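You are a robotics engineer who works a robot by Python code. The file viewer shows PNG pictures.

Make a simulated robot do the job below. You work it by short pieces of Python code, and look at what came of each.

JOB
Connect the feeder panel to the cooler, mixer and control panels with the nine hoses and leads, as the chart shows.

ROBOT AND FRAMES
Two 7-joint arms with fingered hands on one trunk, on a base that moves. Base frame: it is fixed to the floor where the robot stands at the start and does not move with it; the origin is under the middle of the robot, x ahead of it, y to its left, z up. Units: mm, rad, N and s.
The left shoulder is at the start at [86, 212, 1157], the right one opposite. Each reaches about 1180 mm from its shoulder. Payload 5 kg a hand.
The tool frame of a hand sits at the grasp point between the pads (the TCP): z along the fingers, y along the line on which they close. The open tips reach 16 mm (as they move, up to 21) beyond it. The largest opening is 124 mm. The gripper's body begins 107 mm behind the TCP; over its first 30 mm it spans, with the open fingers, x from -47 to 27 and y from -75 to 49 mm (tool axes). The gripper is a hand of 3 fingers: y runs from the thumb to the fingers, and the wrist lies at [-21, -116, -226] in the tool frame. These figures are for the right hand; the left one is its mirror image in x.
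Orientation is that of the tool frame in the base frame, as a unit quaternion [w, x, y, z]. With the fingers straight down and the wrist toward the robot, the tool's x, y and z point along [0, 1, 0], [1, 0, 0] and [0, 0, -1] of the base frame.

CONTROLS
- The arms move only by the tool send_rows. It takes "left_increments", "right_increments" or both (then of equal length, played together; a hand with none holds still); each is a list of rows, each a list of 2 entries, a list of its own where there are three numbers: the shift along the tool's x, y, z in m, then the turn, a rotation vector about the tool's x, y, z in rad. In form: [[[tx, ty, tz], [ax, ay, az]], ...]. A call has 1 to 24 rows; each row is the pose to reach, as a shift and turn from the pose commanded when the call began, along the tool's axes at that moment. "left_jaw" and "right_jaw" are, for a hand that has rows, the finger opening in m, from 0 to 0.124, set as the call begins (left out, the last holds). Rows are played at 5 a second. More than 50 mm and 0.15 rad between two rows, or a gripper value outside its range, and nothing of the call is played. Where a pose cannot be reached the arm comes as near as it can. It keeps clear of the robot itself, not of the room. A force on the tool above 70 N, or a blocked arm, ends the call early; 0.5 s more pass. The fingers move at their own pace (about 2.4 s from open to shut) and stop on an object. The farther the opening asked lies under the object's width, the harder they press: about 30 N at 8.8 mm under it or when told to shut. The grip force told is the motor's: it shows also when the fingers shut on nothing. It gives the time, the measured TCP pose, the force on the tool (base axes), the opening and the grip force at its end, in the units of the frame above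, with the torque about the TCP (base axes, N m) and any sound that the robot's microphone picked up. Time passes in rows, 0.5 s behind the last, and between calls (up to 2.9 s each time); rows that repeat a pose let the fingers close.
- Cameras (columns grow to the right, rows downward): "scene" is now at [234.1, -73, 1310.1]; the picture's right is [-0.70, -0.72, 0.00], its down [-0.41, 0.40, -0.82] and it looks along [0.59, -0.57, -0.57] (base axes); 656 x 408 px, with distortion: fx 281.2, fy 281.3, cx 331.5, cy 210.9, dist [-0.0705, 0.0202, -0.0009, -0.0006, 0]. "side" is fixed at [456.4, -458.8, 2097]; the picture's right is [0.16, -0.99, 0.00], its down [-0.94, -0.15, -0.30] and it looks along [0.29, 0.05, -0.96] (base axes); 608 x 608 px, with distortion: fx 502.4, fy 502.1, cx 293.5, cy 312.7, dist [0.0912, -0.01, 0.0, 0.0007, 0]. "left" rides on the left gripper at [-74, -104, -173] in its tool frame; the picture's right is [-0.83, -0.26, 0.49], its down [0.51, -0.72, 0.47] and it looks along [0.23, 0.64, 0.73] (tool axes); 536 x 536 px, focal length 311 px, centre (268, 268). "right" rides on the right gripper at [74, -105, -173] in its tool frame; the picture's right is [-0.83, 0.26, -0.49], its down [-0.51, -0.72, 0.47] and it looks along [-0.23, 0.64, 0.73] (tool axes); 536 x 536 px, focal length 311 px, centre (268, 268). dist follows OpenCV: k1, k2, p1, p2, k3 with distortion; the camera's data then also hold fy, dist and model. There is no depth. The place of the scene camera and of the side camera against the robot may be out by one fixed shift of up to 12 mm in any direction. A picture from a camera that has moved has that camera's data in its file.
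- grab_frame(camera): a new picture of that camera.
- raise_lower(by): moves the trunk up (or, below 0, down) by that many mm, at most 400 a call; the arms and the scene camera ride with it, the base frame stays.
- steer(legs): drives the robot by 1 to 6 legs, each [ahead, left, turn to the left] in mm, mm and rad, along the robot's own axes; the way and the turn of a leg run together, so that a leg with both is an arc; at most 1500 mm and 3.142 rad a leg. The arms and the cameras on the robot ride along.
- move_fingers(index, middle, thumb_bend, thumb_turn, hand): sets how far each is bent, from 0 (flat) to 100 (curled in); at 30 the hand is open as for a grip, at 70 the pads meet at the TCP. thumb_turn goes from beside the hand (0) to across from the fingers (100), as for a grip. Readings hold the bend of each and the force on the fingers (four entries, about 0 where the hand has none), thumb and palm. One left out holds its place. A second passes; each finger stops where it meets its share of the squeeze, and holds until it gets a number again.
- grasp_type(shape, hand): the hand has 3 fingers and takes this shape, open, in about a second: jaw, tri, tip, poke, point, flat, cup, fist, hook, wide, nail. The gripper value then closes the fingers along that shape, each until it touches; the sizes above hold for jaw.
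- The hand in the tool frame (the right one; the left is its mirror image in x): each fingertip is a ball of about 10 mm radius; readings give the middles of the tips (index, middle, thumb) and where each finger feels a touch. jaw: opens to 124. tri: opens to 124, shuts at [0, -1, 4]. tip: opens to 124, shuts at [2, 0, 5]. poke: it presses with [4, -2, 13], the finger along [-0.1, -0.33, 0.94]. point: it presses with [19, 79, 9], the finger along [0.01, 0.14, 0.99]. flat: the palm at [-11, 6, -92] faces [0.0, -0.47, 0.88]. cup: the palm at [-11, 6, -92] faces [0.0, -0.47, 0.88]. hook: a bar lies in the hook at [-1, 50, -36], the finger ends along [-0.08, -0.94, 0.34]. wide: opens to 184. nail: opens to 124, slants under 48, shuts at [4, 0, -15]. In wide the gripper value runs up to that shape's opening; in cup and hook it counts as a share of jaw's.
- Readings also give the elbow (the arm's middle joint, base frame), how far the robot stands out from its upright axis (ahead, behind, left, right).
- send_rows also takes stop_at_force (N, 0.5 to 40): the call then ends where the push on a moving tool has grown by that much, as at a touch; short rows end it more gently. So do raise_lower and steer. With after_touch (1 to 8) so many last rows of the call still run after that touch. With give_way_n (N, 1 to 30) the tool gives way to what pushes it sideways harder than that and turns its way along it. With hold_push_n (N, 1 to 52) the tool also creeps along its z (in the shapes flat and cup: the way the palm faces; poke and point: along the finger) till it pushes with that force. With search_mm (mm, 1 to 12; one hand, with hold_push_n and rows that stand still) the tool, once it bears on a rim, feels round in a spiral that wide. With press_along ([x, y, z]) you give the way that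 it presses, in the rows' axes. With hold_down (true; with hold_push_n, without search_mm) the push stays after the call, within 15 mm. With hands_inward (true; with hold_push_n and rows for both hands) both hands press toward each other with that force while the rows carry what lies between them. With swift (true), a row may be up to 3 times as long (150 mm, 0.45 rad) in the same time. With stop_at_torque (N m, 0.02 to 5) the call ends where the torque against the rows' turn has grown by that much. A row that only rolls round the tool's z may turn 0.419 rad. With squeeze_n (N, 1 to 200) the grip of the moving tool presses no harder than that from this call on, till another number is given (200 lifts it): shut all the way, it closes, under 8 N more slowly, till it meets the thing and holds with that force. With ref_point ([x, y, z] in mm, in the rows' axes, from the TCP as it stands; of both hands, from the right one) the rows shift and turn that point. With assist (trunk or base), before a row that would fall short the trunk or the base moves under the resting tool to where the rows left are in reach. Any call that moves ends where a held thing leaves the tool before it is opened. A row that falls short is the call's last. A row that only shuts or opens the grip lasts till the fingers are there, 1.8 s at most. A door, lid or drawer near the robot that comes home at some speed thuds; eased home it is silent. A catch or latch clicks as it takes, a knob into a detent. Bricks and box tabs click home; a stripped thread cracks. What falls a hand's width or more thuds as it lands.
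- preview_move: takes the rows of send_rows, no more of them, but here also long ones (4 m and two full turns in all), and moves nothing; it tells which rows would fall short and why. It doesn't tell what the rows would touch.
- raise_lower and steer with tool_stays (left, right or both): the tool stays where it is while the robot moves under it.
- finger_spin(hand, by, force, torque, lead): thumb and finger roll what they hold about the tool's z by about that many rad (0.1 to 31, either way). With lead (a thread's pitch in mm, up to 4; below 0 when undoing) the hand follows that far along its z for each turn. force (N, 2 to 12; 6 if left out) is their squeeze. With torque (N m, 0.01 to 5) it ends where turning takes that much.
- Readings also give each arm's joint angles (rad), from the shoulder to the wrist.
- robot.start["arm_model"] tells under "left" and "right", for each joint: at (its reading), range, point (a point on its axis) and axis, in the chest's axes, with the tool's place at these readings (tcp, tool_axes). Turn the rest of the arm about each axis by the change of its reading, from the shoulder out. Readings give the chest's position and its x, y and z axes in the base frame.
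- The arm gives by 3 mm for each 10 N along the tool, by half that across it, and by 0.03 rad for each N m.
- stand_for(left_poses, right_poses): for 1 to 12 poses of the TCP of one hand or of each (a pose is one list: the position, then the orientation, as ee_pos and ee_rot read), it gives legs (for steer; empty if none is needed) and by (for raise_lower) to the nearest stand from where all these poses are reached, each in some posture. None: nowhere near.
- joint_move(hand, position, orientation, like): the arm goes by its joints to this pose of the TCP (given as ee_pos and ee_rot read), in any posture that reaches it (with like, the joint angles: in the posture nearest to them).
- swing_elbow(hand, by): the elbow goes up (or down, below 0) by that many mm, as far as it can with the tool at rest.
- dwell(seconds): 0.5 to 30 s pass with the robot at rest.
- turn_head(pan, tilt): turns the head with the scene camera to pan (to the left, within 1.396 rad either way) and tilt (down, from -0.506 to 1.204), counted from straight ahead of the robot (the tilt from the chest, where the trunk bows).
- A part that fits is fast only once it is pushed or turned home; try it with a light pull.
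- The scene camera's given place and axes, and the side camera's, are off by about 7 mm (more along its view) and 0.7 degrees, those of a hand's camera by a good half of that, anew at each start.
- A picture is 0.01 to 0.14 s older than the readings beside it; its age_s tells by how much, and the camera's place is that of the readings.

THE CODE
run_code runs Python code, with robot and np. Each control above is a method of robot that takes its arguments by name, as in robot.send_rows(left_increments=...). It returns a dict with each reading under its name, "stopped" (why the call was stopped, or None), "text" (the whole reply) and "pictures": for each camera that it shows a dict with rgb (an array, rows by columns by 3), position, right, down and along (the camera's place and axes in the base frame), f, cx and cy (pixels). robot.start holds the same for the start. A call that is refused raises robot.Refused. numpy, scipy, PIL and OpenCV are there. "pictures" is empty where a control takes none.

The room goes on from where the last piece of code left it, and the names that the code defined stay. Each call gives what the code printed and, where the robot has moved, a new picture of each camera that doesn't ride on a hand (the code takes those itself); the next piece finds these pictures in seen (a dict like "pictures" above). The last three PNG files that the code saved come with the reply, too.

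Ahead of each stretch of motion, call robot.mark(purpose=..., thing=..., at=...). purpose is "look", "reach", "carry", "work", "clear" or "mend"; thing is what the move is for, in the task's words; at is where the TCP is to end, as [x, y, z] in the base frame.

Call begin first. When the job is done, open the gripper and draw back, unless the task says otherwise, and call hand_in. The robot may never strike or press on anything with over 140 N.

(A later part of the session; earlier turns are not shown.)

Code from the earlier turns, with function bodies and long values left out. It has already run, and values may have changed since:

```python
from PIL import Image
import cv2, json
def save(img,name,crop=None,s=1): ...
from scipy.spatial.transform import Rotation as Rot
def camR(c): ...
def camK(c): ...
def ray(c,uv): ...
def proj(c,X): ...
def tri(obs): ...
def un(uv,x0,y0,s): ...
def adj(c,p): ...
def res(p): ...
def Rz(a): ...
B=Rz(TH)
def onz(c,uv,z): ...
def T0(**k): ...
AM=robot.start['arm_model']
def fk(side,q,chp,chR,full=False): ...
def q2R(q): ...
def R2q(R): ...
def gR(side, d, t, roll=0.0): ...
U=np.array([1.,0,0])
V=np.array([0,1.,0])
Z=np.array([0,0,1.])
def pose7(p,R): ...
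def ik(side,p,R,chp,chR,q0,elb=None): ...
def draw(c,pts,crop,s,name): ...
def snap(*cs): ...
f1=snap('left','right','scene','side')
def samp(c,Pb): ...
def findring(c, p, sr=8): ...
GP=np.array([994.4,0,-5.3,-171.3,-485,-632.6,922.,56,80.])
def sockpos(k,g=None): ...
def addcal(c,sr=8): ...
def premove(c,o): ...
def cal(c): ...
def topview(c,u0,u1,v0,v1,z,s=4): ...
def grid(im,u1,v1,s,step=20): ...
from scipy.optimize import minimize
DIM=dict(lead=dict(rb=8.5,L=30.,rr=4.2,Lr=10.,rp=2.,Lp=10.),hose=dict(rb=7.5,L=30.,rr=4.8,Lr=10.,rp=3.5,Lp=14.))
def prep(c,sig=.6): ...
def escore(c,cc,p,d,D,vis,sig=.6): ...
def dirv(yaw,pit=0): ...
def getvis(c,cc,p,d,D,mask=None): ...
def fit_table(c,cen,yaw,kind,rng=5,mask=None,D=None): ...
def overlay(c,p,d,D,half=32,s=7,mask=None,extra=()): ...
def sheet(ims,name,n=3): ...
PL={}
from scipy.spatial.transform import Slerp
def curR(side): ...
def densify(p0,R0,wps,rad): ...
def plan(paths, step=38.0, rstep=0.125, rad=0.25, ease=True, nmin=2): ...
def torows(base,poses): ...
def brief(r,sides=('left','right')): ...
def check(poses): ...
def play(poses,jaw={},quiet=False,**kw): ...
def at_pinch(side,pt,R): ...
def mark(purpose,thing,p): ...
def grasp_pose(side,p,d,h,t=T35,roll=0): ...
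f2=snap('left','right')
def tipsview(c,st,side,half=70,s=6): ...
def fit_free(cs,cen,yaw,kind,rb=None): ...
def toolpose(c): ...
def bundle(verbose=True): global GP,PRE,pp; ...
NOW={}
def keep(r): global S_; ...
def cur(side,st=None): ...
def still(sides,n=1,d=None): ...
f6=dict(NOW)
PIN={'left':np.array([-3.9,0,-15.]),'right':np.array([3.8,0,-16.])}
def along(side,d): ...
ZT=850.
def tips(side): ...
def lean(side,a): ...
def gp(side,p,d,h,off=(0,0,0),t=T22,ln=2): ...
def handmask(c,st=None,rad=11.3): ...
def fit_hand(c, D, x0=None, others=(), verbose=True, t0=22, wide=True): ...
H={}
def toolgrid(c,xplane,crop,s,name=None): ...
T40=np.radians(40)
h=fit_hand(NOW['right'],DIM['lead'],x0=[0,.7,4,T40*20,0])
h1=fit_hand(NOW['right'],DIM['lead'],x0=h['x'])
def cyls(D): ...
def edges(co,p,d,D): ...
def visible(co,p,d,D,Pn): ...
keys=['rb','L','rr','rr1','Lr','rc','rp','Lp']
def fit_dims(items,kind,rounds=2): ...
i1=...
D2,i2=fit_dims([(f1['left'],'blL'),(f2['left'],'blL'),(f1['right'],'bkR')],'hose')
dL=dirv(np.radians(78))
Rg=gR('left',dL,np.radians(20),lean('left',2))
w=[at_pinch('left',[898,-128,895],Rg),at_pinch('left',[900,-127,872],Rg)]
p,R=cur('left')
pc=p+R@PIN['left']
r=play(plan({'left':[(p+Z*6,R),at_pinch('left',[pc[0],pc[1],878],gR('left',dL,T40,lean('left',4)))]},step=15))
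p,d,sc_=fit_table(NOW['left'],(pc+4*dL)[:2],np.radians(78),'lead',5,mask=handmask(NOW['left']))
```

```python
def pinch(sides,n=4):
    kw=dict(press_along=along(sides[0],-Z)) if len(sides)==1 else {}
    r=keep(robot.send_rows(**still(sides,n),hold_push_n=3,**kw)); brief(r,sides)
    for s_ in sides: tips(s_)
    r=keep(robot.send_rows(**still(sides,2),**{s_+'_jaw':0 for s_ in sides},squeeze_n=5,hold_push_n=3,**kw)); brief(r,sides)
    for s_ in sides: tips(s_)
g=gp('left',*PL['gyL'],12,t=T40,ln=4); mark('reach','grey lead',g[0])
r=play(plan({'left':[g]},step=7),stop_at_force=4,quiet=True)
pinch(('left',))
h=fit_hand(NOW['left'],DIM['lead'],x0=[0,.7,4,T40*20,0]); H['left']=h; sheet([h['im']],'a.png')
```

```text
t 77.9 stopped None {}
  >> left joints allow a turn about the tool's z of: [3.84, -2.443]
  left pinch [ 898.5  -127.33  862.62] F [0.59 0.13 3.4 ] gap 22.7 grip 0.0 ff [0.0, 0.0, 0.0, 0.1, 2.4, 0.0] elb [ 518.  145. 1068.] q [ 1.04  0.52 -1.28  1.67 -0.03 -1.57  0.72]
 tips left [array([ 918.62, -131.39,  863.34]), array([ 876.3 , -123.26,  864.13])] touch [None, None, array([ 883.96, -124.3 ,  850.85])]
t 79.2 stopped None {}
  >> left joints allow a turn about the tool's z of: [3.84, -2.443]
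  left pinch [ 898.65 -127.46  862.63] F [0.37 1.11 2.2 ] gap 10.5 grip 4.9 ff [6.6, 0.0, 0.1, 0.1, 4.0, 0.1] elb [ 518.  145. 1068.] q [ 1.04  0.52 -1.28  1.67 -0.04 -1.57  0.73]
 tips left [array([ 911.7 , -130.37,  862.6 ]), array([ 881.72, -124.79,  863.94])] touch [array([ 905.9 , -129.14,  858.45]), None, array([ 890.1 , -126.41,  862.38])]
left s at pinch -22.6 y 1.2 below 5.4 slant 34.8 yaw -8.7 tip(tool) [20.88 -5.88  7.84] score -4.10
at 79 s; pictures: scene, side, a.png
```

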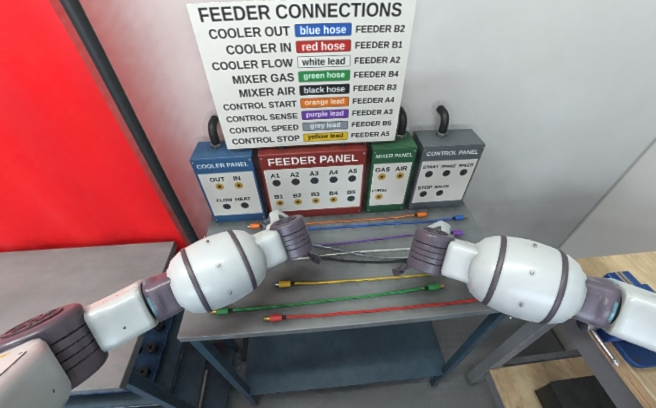

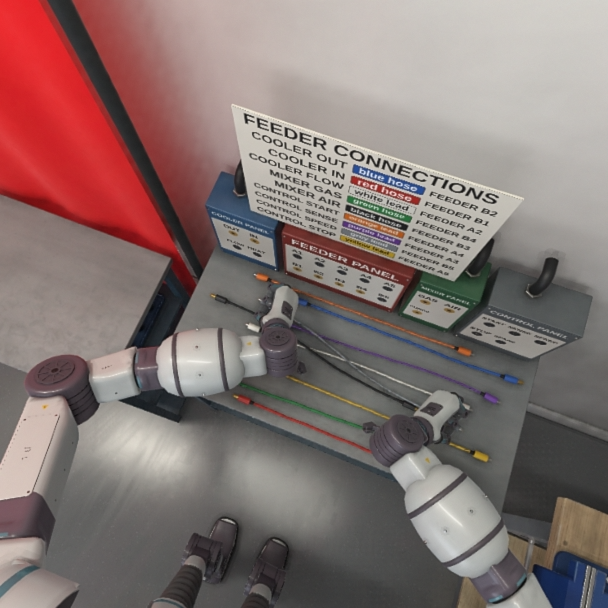

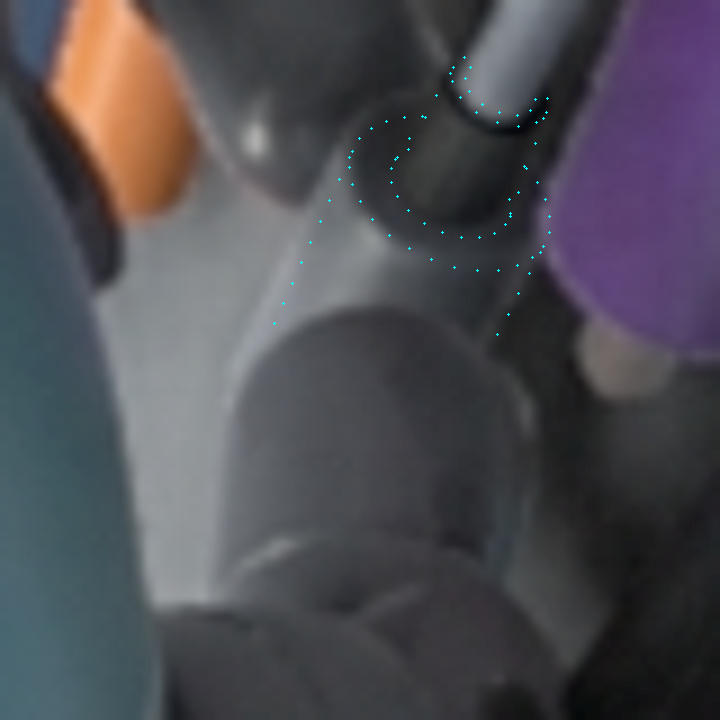

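```python
mark('carry','grey lead',sockpos('B5')-18*U)
p,R=cur('left')
r=play({'left':[(p+Z*h-V*h*.15,R) for h in(6,14,24,36,42)]},quiet=True)
if not r['stopped']:
    r=keep(robot.send_rows(**still(('left',),4),left_jaw=0,squeeze_n=200)); brief(r); tips('left')
H['left']=fit_hand(NOW['left'],DIM['lead'],t0=40); H['right']=fit_hand(NOW['right'],DIM['lead'],t0=40)
sheet([H['left']['im'],H['right']['im']],'a.png',2)
```

```text
t 81.7 stopped None {}
  >> left joints allow a turn about the tool's z of: [4.014, -2.269]
  left pinch [ 899.57 -135.72  902.48] F [-0.64 -0.35 -0.1 ] gap 8.3 grip 13.1 ff [11.5, 0.0, 0.0, 0.0, 11.2, 0.1] elb [ 524.  146. 1077.] q [ 1.07  0.51 -1.25  1.73 -0.01 -1.63  0.68]
  right pinch [ 775.8  -646.    888.87] F [-0.28 -0.57 -0.7 ] gap 7.2 grip 13.5 ff [11.9, 0.0, 0.0, 0.0, 11.8, 0.0] elb [ 401. -856. 1126.] q [ 0.87  0.96 -1.13  2.    0.04 -1.71  0.91]
 tips left [array([ 911.46, -138.28,  901.09]), array([ 881.94, -133.87,  904.66])] touch [array([ 905.96, -134.02,  900.14]), None, array([ 891.92, -130.06,  900.55])]
left s at pinch -18.3 y 0.9 below 3.2 slant 35.6 yaw -0.4 tip(tool) [18.29 -2.12  3.98] score -4.65
right s at pinch -20.4 y 1.1 below 4.4 slant 37.4 yaw -3.0 tip(tool) [-18.07  -2.73   7.71] score -5.09
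at 82 s; pictures: scene, side, a.png
```

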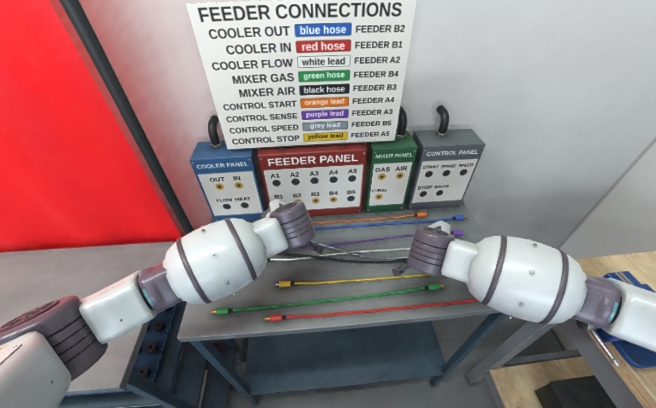

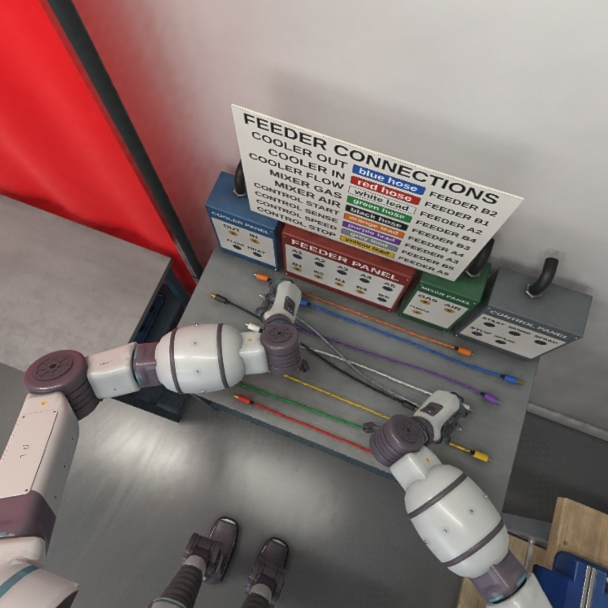

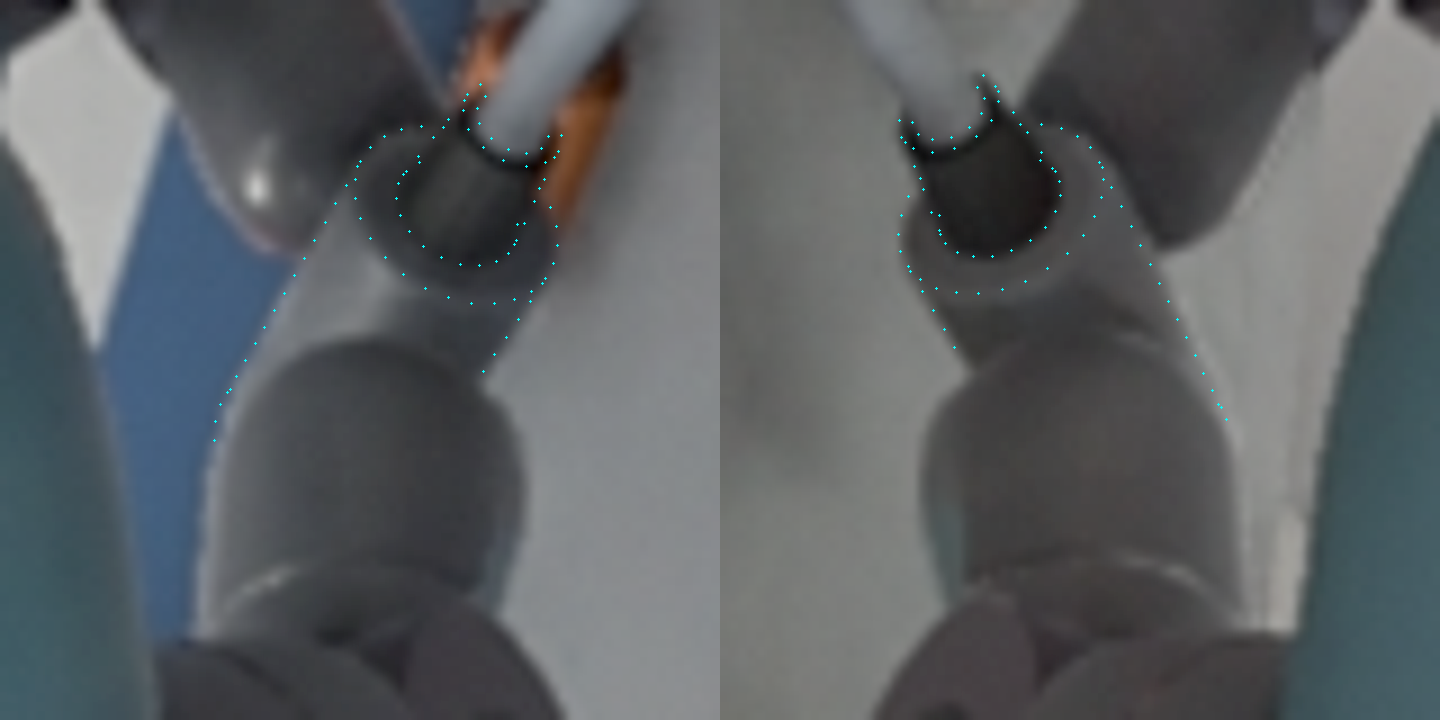

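```python
def ins_pose(side,h,k,gap,D,roll=0,off=(0,0,0)):
    # tool pose with the plug square to the panel and its pin tip gap mm before socket k
    d=h['d']; y=np.array([0,1.,0]); y=y-d*(y@d); y/=np.linalg.norm(y)
    n=np.array([1.,GP[1],0]); n/=np.linalg.norm(n); yw=np.cross(Z,n)*(1 if side=='right' else -1)
    yw=Rot.from_rotvec(n*roll).apply(yw)
    R=np.array([n,yw,np.cross(n,yw)]).T@np.array([d,y,np.cross(d,y)])
    return sockpos(k)-n*gap+np.array(off,float)-R@(h['a']+D['Lp']*d),R
BOX=dict(vise=([445,-1010,890],[600,-885,1026]),handle=([440,-890,890],[610,-825,965]),wood=([-600,-1500,0],[715,-895,900]),table=([620,-808,0],[1100,70,850]),ltable=([520,164,0],[930,1200,850]),panel=([993,-792,850],[1100,50,1100]),chart=([1013,-516,1100],[1030,-52,1500]),pole=([960,85,0],[1040,135,2000]),screen=([985,100,0],[1030,1500,2000]))
def boxd(P_,b): return np.linalg.norm(np.maximum(0,np.maximum(np.array(b[0])-P_,P_-np.array(b[1]))),axis=-1)
def bodypts(side,p,R,el,wr):
    sg=1 if side=='right' else -1; o=[]
    o+=[(el,88)]+[(el+(wr-el)*a,r_) for a,r_ in((.2,60),(.5,78),(.62,80),(.75,65),(1,66))]
    for x,r_ in(((-12,-65,-170),42),((-8,-20,-125),42),((-5,22,-100),32),((74,-104,-178),22),((30,-100,-195),18),((0,-52,-70),24),((3,-52,-32),14),((6,42,-40),14),((-14,28,-38),13),((4,0,-15),10)):
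        o.append((p+R@(np.array(x)*[sg,1,1]),r_))
    return np.array([a for a,b in o]),np.array([b for a,b in o])
def sim(ps,verbose=True):
    chp=B.T@np.array(S_['chest position']); chR=B.T@np.array(S_['chest axes']).T; n=len(next(iter(ps.values()))); bod={}
    for s_ in('left','right'):
        q=np.array(S_[s_+'_joint angles'],float); lo,hi=np.array(AM[s_]['range']).T; bod[s_]=[]; mg=9;worst=(999,)
        for p,R in ps.get(s_,[cur(s_)]*n):
            for it in range(6):
                tp,tR,pts,ax=fk(s_,q,chp,chR,True)
                J=np.vstack([np.cross(ax,tp-pts).T,ax.T*300]); e=np.r_[p-tp,Rot.from_matrix(R@tR.T).as_rotvec()*300]
                q=q+J.T@np.linalg.solve(J@J.T+25*np.eye(6),e)
            m=np.minimum(q-lo,hi-q); 
            if m.min()<mg: mg=m.min(); mj=m.argmin()+1
            c_,r_=bodypts(s_,p,R,pts[3],pts[5]); bod[s_].append((c_,r_))
            for k,b in BOX.items():
                dd=(boxd(c_,b)-r_)[:12]
                if dd.min()<worst[0]: worst=(round(dd.min()),k,int(dd.argmin()))
        if verbose and s_ in ps: print(' sim',s_,'joint margin %.2f (j%d)'%(mg,mj),'least clearance',worst,'elbow',np.round(pts[3]))
    dd=[(np.linalg.norm(a[0][:,None]-b[0][None],axis=-1)-a[1][:,None]-b[1][None]) for a,b in zip(bod['left'],bod['right'])]
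    i=int(np.argmin([x.min() for x in dd])); print(' arm to arm',round(dd[i].min()),'row',i,np.unravel_index(dd[i].argmin(),dd[i].shape),'rows',n,'pinch span max',round(max(np.linalg.norm(a[0][-1]-b[0][-1]) for a,b in zip(bod['left'],bod['right']))))
def mid(Ra,Rb,f): return Slerp([0,1],Rot.from_matrix(np.array([Ra,Rb])))(f).as_matrix()
D=DIM['lead']
el=ins_pose('left',H['left'],'B5',25,D); er=ins_pose('right',H['right'],'SPEED',25,D)
Rl=cur('left')[1]; Rr_=cur('right')[1]
wl=[at_pinch('left',[880,-190,985],mid(Rl,el[1],.2)),at_pinch('left',[895,-345,990],mid(Rl,el[1],.75)),el]
wr=[at_pinch('right',[800,-660,975],mid(Rr_,er[1],.25)),at_pinch('right',[880,-725,1025],mid(Rr_,er[1],.8)),er]
ps=plan({'left':wl,'right':wr},step=32,rstep=.11,rad=.4); print(check(ps)); sim(ps)
```

```text
every row is in reach
left fingertips at the last pose, as now bent (base frame): [[828.0, -604.0, 924.0], [816.0, -585.0, 980.0], [837.0, -575.0, 928.0]]
right fingertips at the last pose, as now bent (base frame): [[755.0, -918.0, 1006.0], [732.0, -931.0, 1062.0], [751.0, -948.0, 1009.0]]
 sim left joint margin 0.39 (j6) least clearance (56, 'panel', 8) elbow [ 612.   92. 1178.]
 sim right joint margin 0.34 (j6) least clearance (35, 'vise', 0) elbow [ 399. -913. 1260.]
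 arm to arm 167 row 0 (np.int64(5), np.int64(5)) rows 18 pinch span max 518
at 82 s; pictures: scene, side
```

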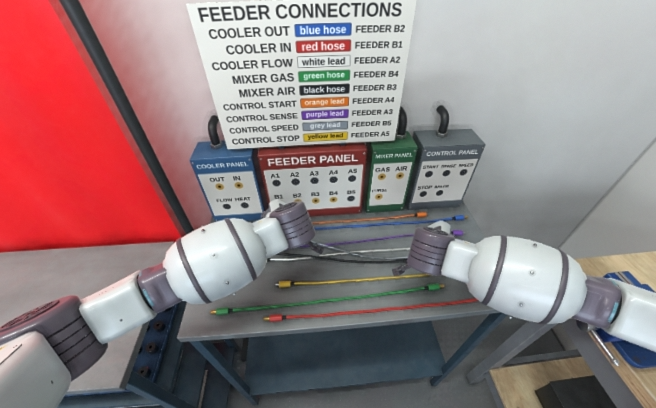

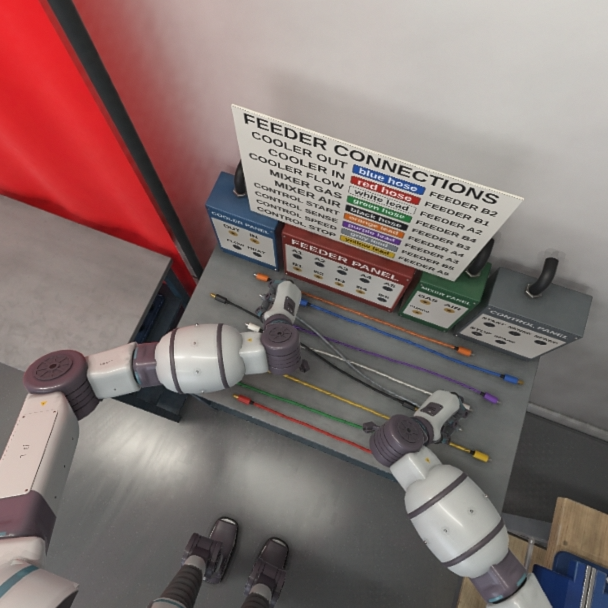

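```python
mark('carry','grey lead',el[0])
r=play(ps); print(r['chest position'])
g1=dict(NOW); g1.update(snap('scene','side'))
for n in('left','right'): print(addcal(g1[n]))
H['left']=fit_hand(NOW['left'],D,t0=40); H['right']=fit_hand(NOW['right'],D,t0=40)
sheet([H['left']['im'],H['right']['im']],'a.png',2)
sheet([np.array(Image.fromarray(g1[s_]['rgb']).resize((800,800),Image.BICUBIC)) for s_ in('left','right')],'b.png')
save(g1['scene']['rgb'],'c.png',(270,120,520,290),6)
```

```text
t 85.8 stopped None {}
  >> left joints allow a turn about the tool's z of: [3.142, -4.014]
  >> right joints allow a turn about the tool's z of: [1.745, -2.094]
  left pinch [ 939.37 -401.11  925.18] F [-0.48  0.3   0.  ] gap 6.5 grip 13.6 ff [17.1, 0.0, 0.0, 0.1, 16.9, 0.1] elb [ 612.   87. 1177.] q [ 1.37  0.39 -1.5   1.49  0.96 -0.62 -0.56]
  right pinch [ 936.28 -747.26 1008.13] F [ 0.56  0.23 -0.9 ] gap 6.8 grip 13.4 ff [13.8, 0.1, 0.0, 0.1, 13.2, 0.1] elb [ 397. -913. 1255.] q [ 1.21  1.16 -1.12  1.36  2.13 -0.89 -1.99]
[114.0, -307.1, 1361.7]
['A4', 'B4', 'START', 'SENSE', 'SPEED', 'STOP', 'SPARE']
['A1', 'A2', 'A3', 'A4', 'A5', 'B4', 'B5', 'PURGE', 'SPARE']
left s at pinch -17.8 y 0.3 below 3.7 slant 38.2 yaw 5.2 tip(tool) [15.83  1.66  6.07] score -5.52
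right s at pinch -18.2 y 0.5 below 4.1 slant 36.3 yaw -2.2 tip(tool) [-15.75  -3.33   5.64] score -6.35
at 86 s; pictures: scene, side, a.png, b.png, c.png
```

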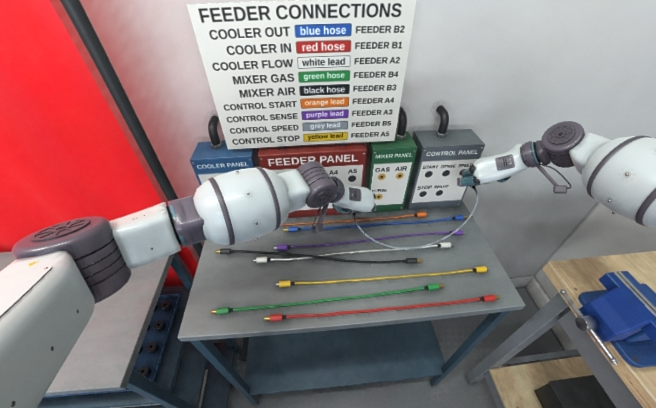

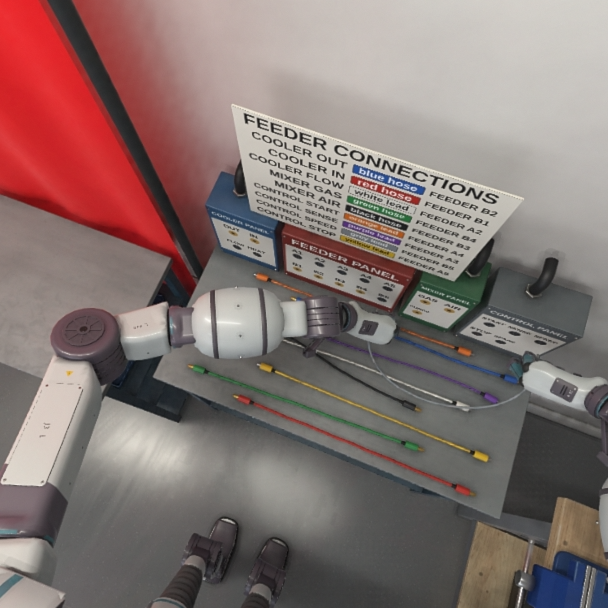

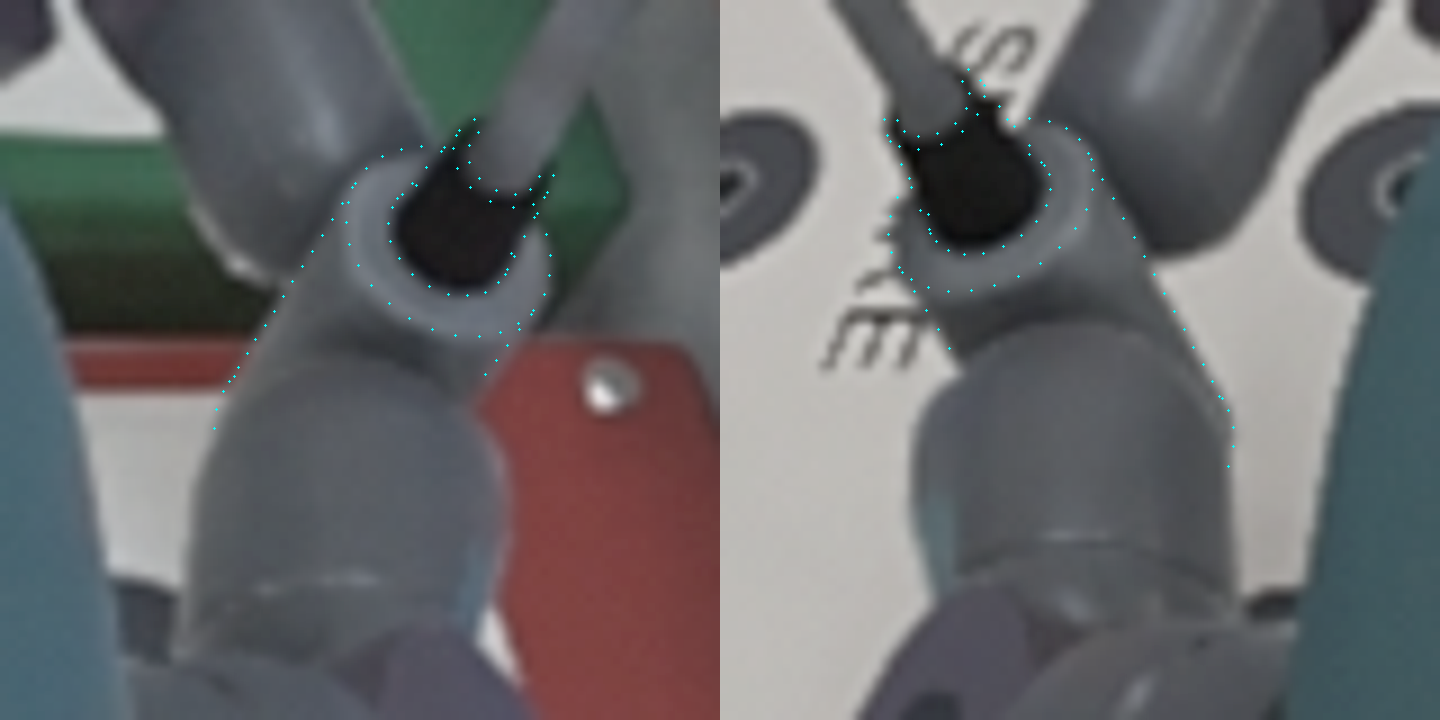

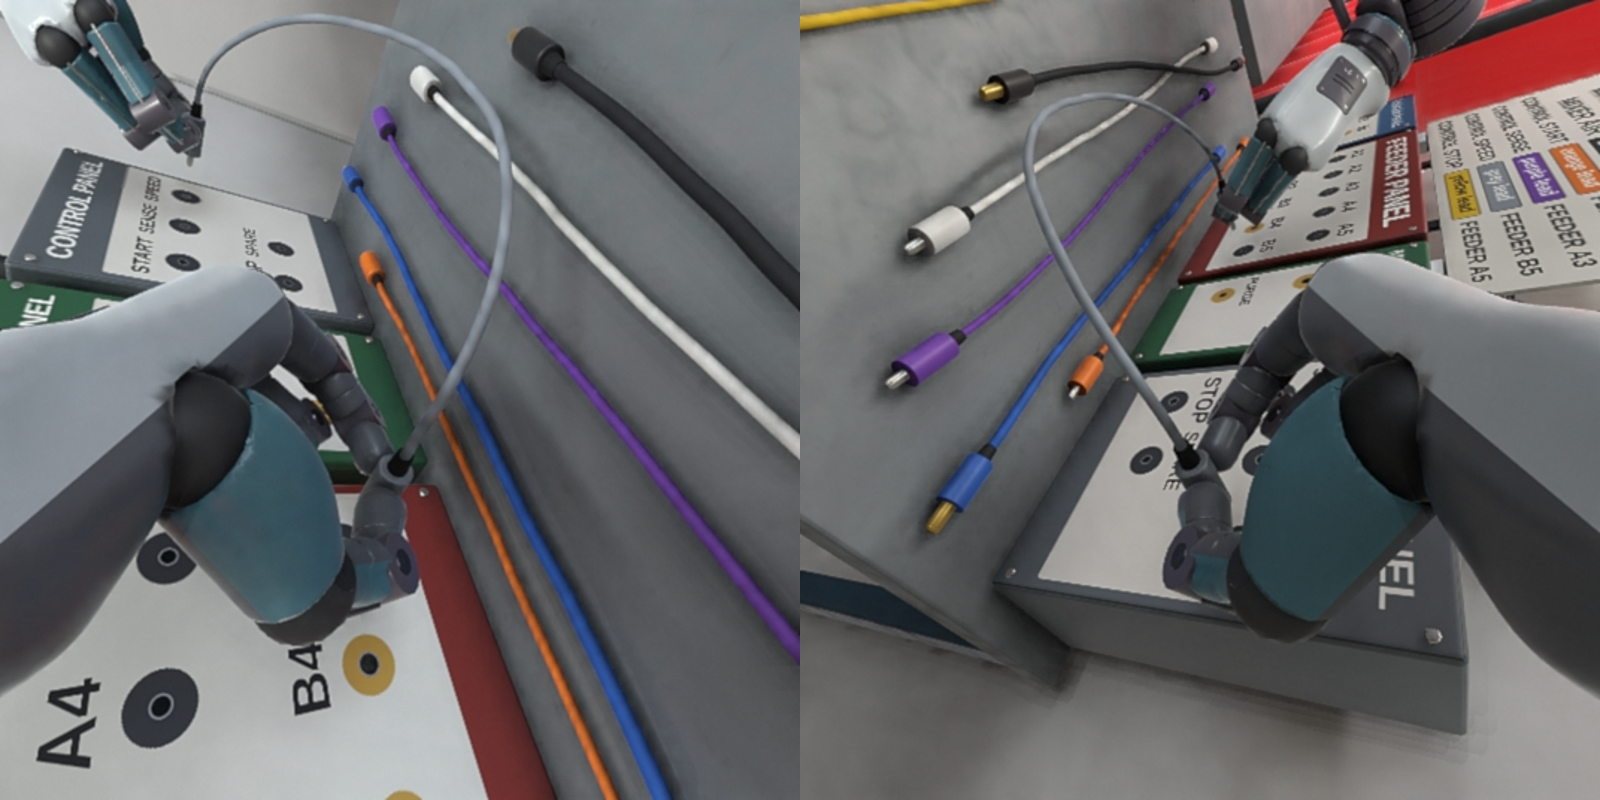

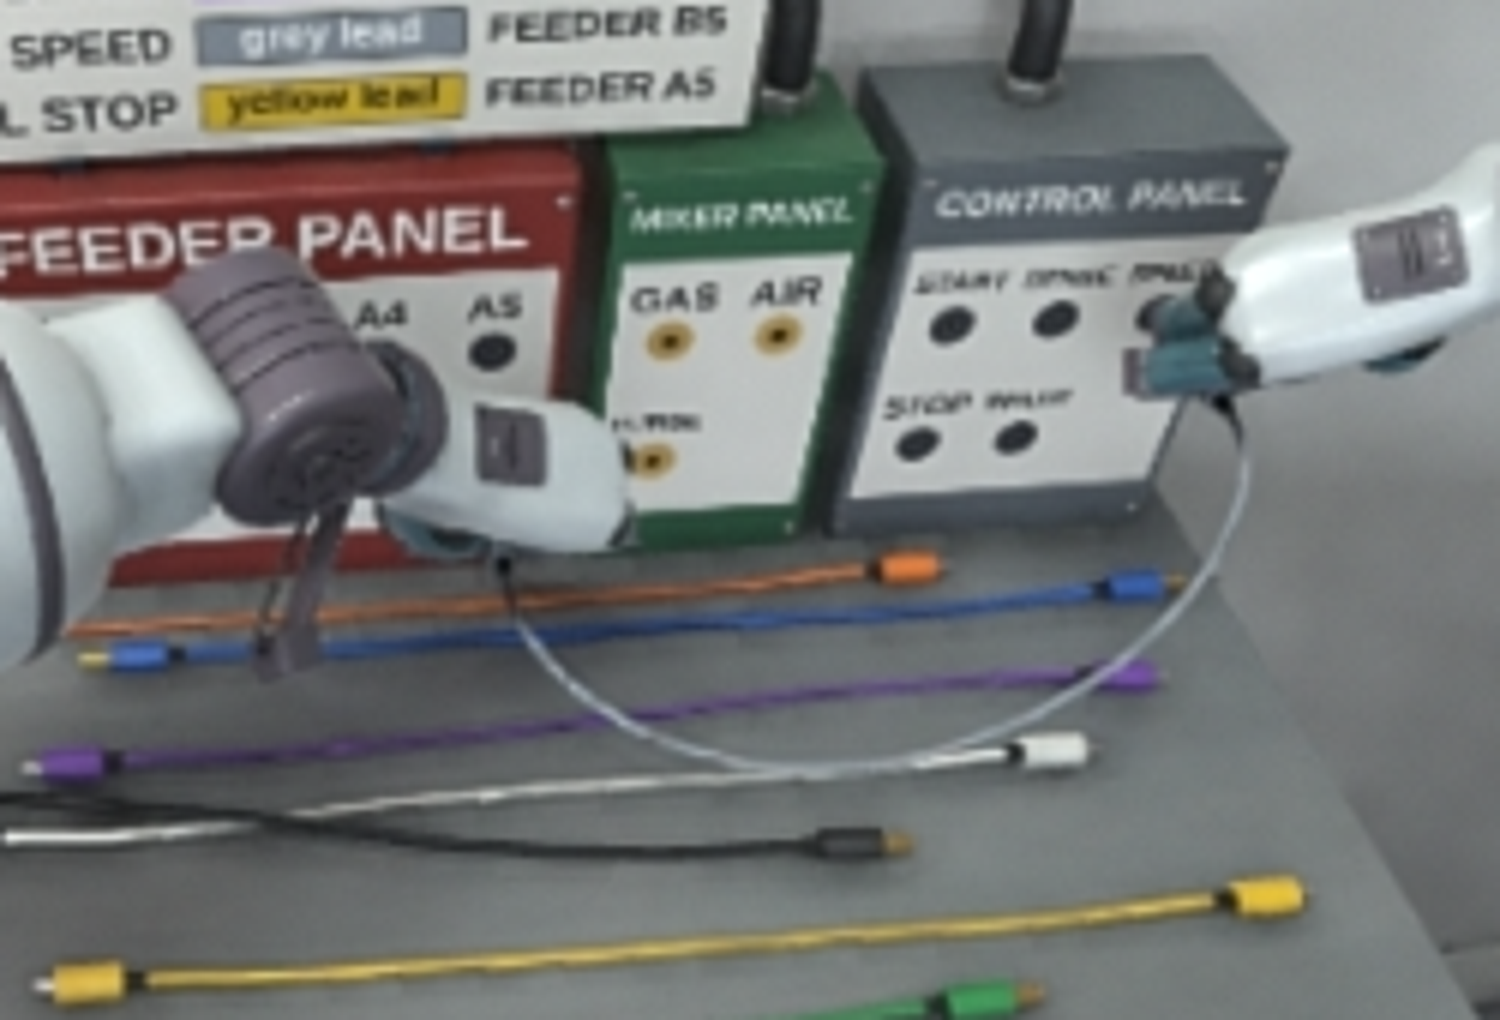

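```python
bundle()
def crossview(c,side,h,D,k,half=24,s=14):
    p,R=cur(side); a=p+R@h['a']; d=R@h['d']
    return overlay(c,a,d,D,half,s,extra=[sockpos(k)])
def report(side,h,k,D):
    p,R=cur(side); d=R@h['d']; tip=p+R@h['a']+D['Lp']*d
    print(' ',side,k,'tip-socket',tip-sockpos(k),'yaw %.1f pitch %.1f'%(np.degrees(np.arctan2(d[1],d[0])),np.degrees(np.arcsin(d[2]))))
for s_,k in(('left','B5'),('right','SPEED')):
    H[s_]=fit_hand(NOW[s_],D,x0=H[s_]['x']); report(s_,H[s_],k,D)
sheet([crossview(NOW['right'],'left',H['left'],D,'B5',28),crossview(NOW['left'],'right',H['right'],D,'SPEED',28)],'a.png')
```

```text
rms 0.64 grid [ 993.02   -0.     -9.35 -175.09 -488.99 -635.88  923.02   56.03   79.88] -0.09 +- [0.38 0.   0.46 0.38 0.35 0.39 0.48]
side [ 0.09 -5.79 -4.98] [-0.13 -0.37  0.1 ] +- [2.05 2.25 1.16] [0.13 0.12 0.13]
scene [-3.88 -7.88 -0.44] [0.31 0.11 0.49] +- [1.82 2.16 1.04] [0.14 0.13 0.1 ]
right [ 0.84  1.9  -0.05] [-0.25  0.27 -0.34] +- [0.44 0.53 0.59] [0.08 0.07 0.07]
left [ 3.39 -1.68 -4.04] [-0.38 -0.05  0.26] +- [0.43 0.41 0.5 ] [0.09 0.07 0.06]
scene 10 [ 0.09 -0.03  0.05] [ 0.02  0.03 -0.01]
left 4 [ 0.12 -0.1   0.16] [0.05 0.01 0.07]
left 3 [-0.43 -0.01 -1.47] [ 0.01 -0.04  0.01]
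right 2 [-0.1   0.25  0.74] [-0.04 -0.05  0.07]
left 7 [ 0.13  0.15 -0.06] [-0.08 -0.01 -0.04]
right 9 [ 0.41 -0.11 -0.14] [-0.02  0.02 -0.05]
left s at pinch -18.6 y 0.3 below 4.1 slant 38.2 yaw 5.4 tip(tool) [16.2   1.75  6.83] score -5.50
  left B5 tip-socket [-24.62  -3.87  -4.05] yaw -5.9 pitch -2.9
right s at pinch -19.1 y 0.5 below 4.2 slant 36.3 yaw -2.2 tip(tool) [-16.43  -3.38   6.28] score -6.33
  right SPEED tip-socket [-26.43  -1.32  -0.19] yaw 0.5 pitch 1.0
at 86 s; pictures: a.png
```

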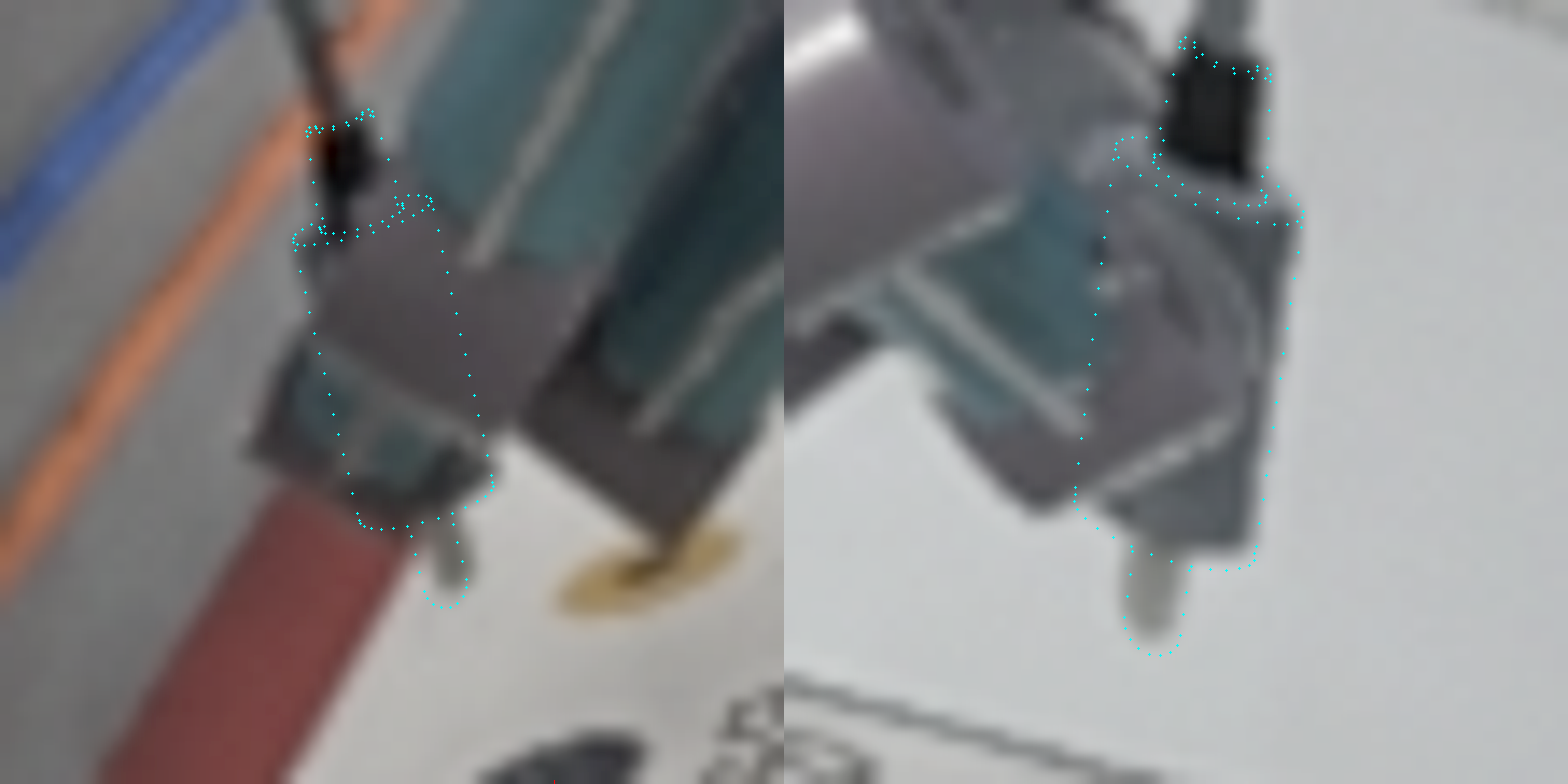

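```python
el=ins_pose('left',H['left'],'B5',5,D); er=ins_pose('right',H['right'],'SPEED',5,D)
r=play(plan({'left':[el],'right':[er]},step=10,rstep=.05))
def remeasure(tg,D,name='a.png'):
    ims=[]
    for s_,k in tg.items():
        H[s_]=fit_hand(NOW[s_],D,x0=H[s_]['x']); report(s_,H[s_],k,D); ims.append(cv2.resize(H[s_]['im'],(560,560),interpolation=cv2.INTER_AREA))
    for s_,k in tg.items(): ims.append(crossview(NOW['right' if s_=='left' else 'left'],s_,H[s_],D,k,28,10))
    sheet(ims,name,2)
TG=dict(left='B5',right='SPEED')
for n in('left','right'): print(addcal(NOW[n]))
bundle(False)
remeasure(TG,D)
```

```text
t 87.6 stopped None {}
  >> left joints allow a turn about the tool's z of: [3.316, -3.84]
  >> right joints allow a turn about the tool's z of: [1.745, -1.92]
  left pinch [ 958.6  -398.2   928.04] F [-0.37 -0.18  0.  ] gap 6.9 grip 13.6 ff [12.2, 0.0, 0.1, 0.0, 12.0, 0.1] elb [ 605.   82. 1164.] q [ 1.33  0.37 -1.45  1.48  0.78 -0.65 -0.42]
  right pinch [ 957.91 -746.24 1009.18] F [-0.67  0.26  0.5 ] gap 7.0 grip 13.8 ff [12.1, 0.1, 0.0, 0.0, 11.5, 0.1] elb [ 421. -900. 1248.] q [ 1.24  1.11 -1.12  1.29  2.11 -0.93 -1.97]
['A4', 'START', 'SENSE', 'SPEED', 'STOP', 'SPARE']
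['A3', 'A4', 'A5', 'B5', 'GAS', 'PURGE', 'STOP', 'SPARE']
rms 0.68 grid [ 993.19   -0.     -9.39 -175.12 -489.05 -636.05  922.81   56.04   79.9 ] -0.08 +- [0.33 0.   0.43 0.34 0.31 0.35 0.46]
left s at pinch -19.4 y 0.9 below 4.3 slant 33.4 yaw -1.9 tip(tool) [18.91 -2.72  5.56] score -5.66
  left B5 tip-socket [-4.29  6.43  3.04] yaw 6.8 pitch 4.5
right s at pinch -19.9 y 1.0 below 4.4 slant 34.5 yaw -2.0 tip(tool) [-17.61  -2.84   6.12] score -6.06
  right SPEED tip-socket [-4.38  0.2   1.2 ] yaw 0.1 pitch 1.5
at 88 s; pictures: scene, side, a.png
```

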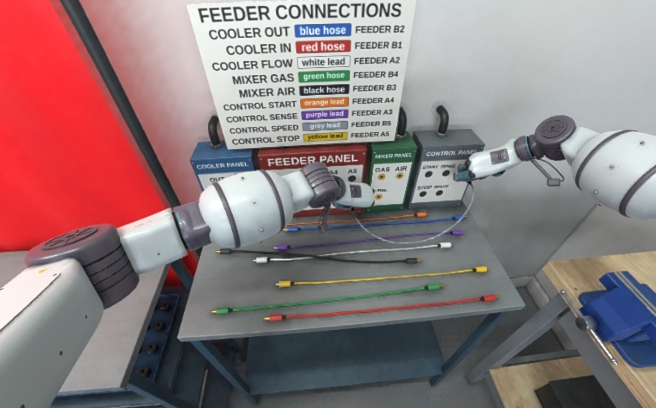

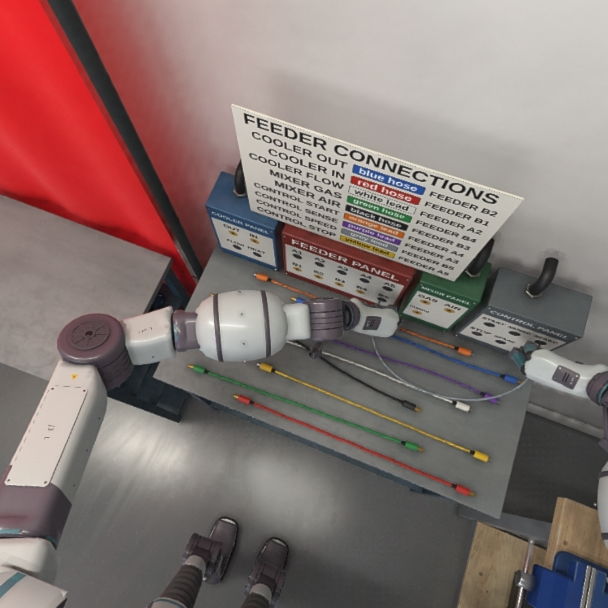

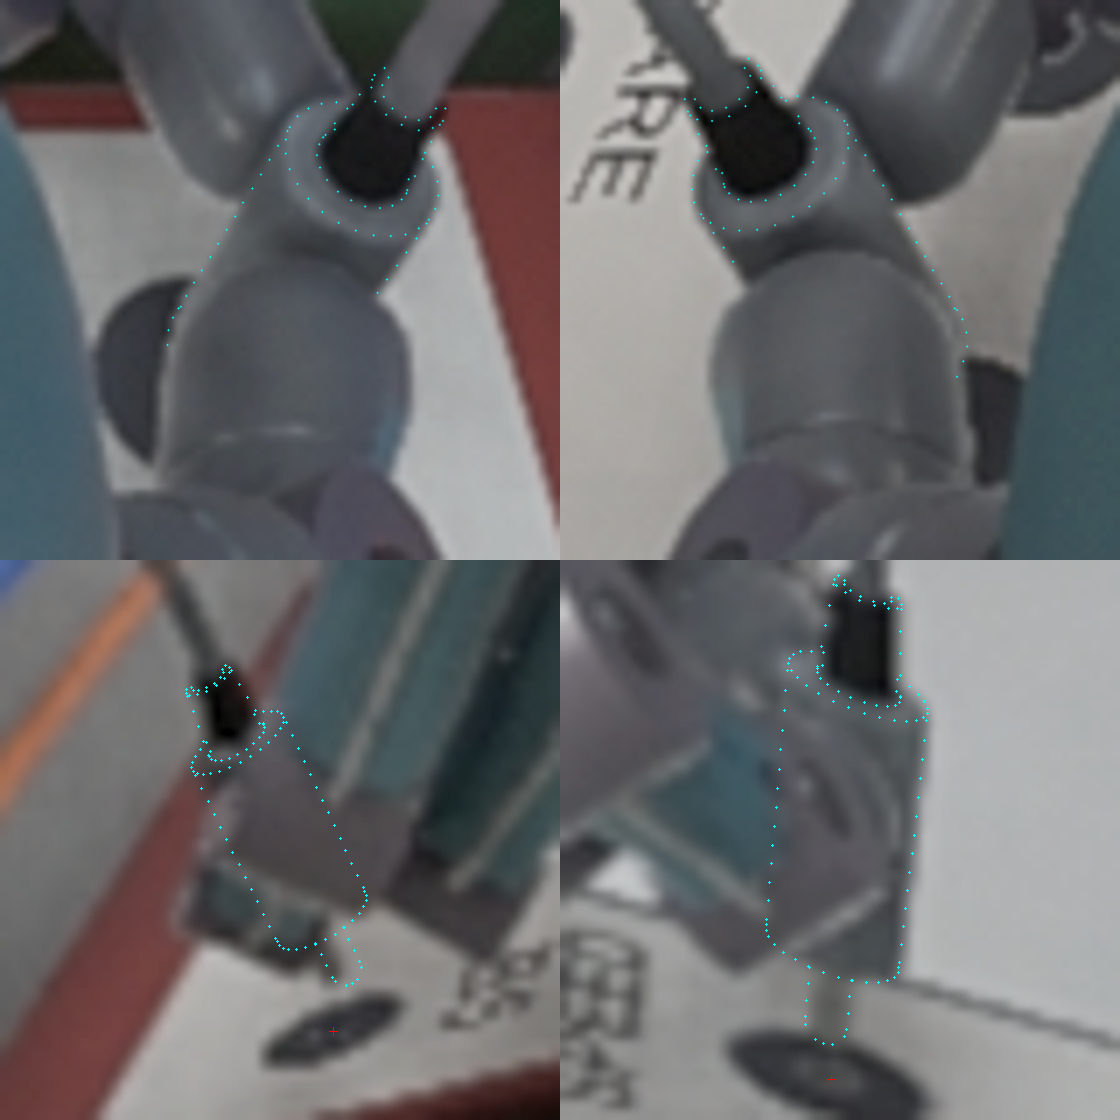

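```python
def fit2(side,D,x0=None,cross=True,t0=37,wc=2.5,verbose=True,c=None,o=None):
    c=c or NOW[side]; o=o or NOW['right' if side=='left' else 'left']
    st=c['st']; cc=cal(c); oc=cal(o); p,R=toolpose(c); sg=1 if side=='right' else -1
    tp=np.array(st[side+'_fingertips'],float); midp=(tp[0]+tp[2])/2; mask=handmask(c)
    def pdT(x):
        t=x[3]/20; yw=x[4]/20; d=np.array([-sg*np.cos(t)*np.cos(yw),np.sin(yw),np.sin(t)*np.cos(yw)]); n=np.array([sg*np.sin(t),0,np.cos(t)])
        return midp+x[0]*d+np.array([0,x[1],0])+x[2]*n+18.5*d,d
    def pd(x): a,d=pdT(x); return p+R@a,R@d
    def osh(x): return dict(oc,cx=oc['cx']+x[5],cy=oc['cy']+x[6])
    def cost(x,sig,vis,ov):
        s=escore(c,cc,*pd(x),D,vis,sig)
        if cross: s+=wc*escore(o,osh(x),*pd(x),D,ov,sig)
        return -s+4*((x[1]-.7)/1.)**2+2*((x[2]-4.2)/1.5)**2+.5*(x[0]/5)**2+2*((x[4]+.3)/1.3)**2+4*(x[5]**2+x[6]**2)/.8**2
    if x0 is None: starts=[np.array([a,.7,4,np.radians(t)*20,np.radians(y)*20,0,0]) for a,t,y in((0,t0,0),(2,t0-4,-4),(-2,t0+3,3),(3,t0,0),(0,t0-9,0))]
    else:
        x0=np.r_[x0[:5],0,0]; starts=[x0,x0+[0,0,0,.8,1.2,0,0],x0-[0,0,0,.8,1.2,0,0]]
    res=[]
    for x in starts:
        for sig in(1.,.6):
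            vis=getvis(c,cc,*pd(x),D,mask); part=edges(B.T@oc['position'],*pd(x),D)[2]
            ov=getvis(o,oc,*pd(x),D)&np.isin(part,[1,2,6,8])
            s=minimize(cost,x,args=(sig,vis,ov),method='Nelder-Mead',options=dict(initial_simplex=np.vstack([x,x+np.eye(7)*.7]),xatol=.05,fatol=.05,maxfev=700)); x=s.x
        res.append(x)
    x=res[0]; vis=getvis(c,cc,*pd(np.mean(res,0)),D,mask)
    cs_=[cost(x,.6,vis,ov) for x in res]; x=res[int(np.argmin(cs_))]; a,d=pdT(x)
    if verbose>1:
        for y,v in zip(res,cs_): print('   ',y[:3],np.degrees(y[3:5]/20),y[5:],round(v,1))
    if verbose: print(side,'s at pinch %.1f y %.1f below %.1f slant %.1f yaw %.1f'%(-18.5-x[0],x[1],x[2],np.degrees(x[3]/20),np.degrees(x[4]/20)),'shift',x[5:])
    return dict(x=x,a=a,d=d,im=overlay(c,*pd(x),D,40,7,mask))
def remeasure(tg,D,name='a.png',fresh=False,cross=True,verbose=1):
    ims=[]
    for s_,k in tg.items():
        H[s_]=fit2(s_,D,None if fresh else H[s_]['x'],cross=cross,verbose=verbose); report(s_,H[s_],k,D); ims.append(H[s_]['im'])
    for s_,k in tg.items(): ims.append(crossview(NOW['right' if s_=='left' else 'left'],s_,H[s_],D,k,28,10))
    sheet(ims,name,2)
import time; t_=time.time()
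remeasure(TG,D,fresh=True,verbose=2); print(time.time()-t_)
for s_ in TG: fit2(s_,D,c=g1[s_],o=g1['right' if s_=='left' else 'left'],verbose=2)
```

```text
[0.22 0.83 4.29] [35.74  0.55] [-0.23 -0.05] -1018.1
    [0.31 0.36 3.79] [32.78 -2.18] [ 0.52 -0.08] -948.2
    [0.14 0.78 4.23] [35.73  0.62] [-0.25  0.  ] -1018.1
    [0.4  1.19 4.39] [35.87  1.82] [0.21 0.68] -982.9
    [0.28 1.06 3.18] [30.98  1.79] [0.37 0.15] -900.6
left s at pinch -18.6 y 0.8 below 4.2 slant 35.7 yaw 0.6 shift [-0.25  0.  ]
  left B5 tip-socket [-5.03  5.14  1.84] yaw 4.3 pitch 2.2
    [1.3  0.9  4.37] [35.51 -1.65] [ 0.17 -0.02] -1033.2
    [1.23 0.78 4.3 ] [35.5  -1.89] [0.25 0.13] -1032.8
    [1.34 0.95 4.41] [35.48 -1.63] [ 0.13 -0.08] -1033.2
    [1.32 0.92 4.43] [35.52 -1.71] [ 0.13 -0.05] -1033.3
    [1.17 0.42 3.6 ] [30.33 -4.41] [-0.65 -0.19] -987.3
right s at pinch -19.8 y 0.9 below 4.4 slant 35.5 yaw -1.7 shift [ 0.13 -0.05]
  right SPEED tip-socket [-4.51  0.32  0.6 ] yaw 0.4 pitch 0.6
10.79824709892273
    [ 0.41 -0.    3.99] [36.49  3.05] [-0.06 -0.46] -980.1
    [ 0.39 -0.06  3.87] [36.43  3.15] [-0.14 -0.42] -980.0
    [ 0.38 -0.07  3.92] [36.51  3.07] [-0.1 -0.4] -980.2
    [ 0.41 -0.06  3.93] [36.5  3. ] [-0.11 -0.43] -980.1
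    [ 0.4  -0.08  3.88] [36.5   3.04] [-0.13 -0.42] -980.2
left s at pinch -18.9 y -0.1 below 3.9 slant 36.5 yaw 3.0 shift [-0.13 -0.42]
    [0.2  0.25 3.86] [36.1  -2.48] [ 0.33 -0.46] -1143.4
    [0.19 0.23 3.86] [36.1  -2.57] [ 0.34 -0.46] -1143.3
    [0.17 0.21 3.83] [36.13 -2.53] [ 0.37 -0.41] -1143.3
    [0.09 0.15 3.79] [36.13 -2.53] [ 0.39 -0.31] -1143.2
    [0.12 0.18 3.79] [36.07 -2.54] [ 0.39 -0.36] -1143.3
right s at pinch -18.7 y 0.2 below 3.9 slant 36.1 yaw -2.5 shift [ 0.33 -0.46]
at 88 s; pictures: a.png
```

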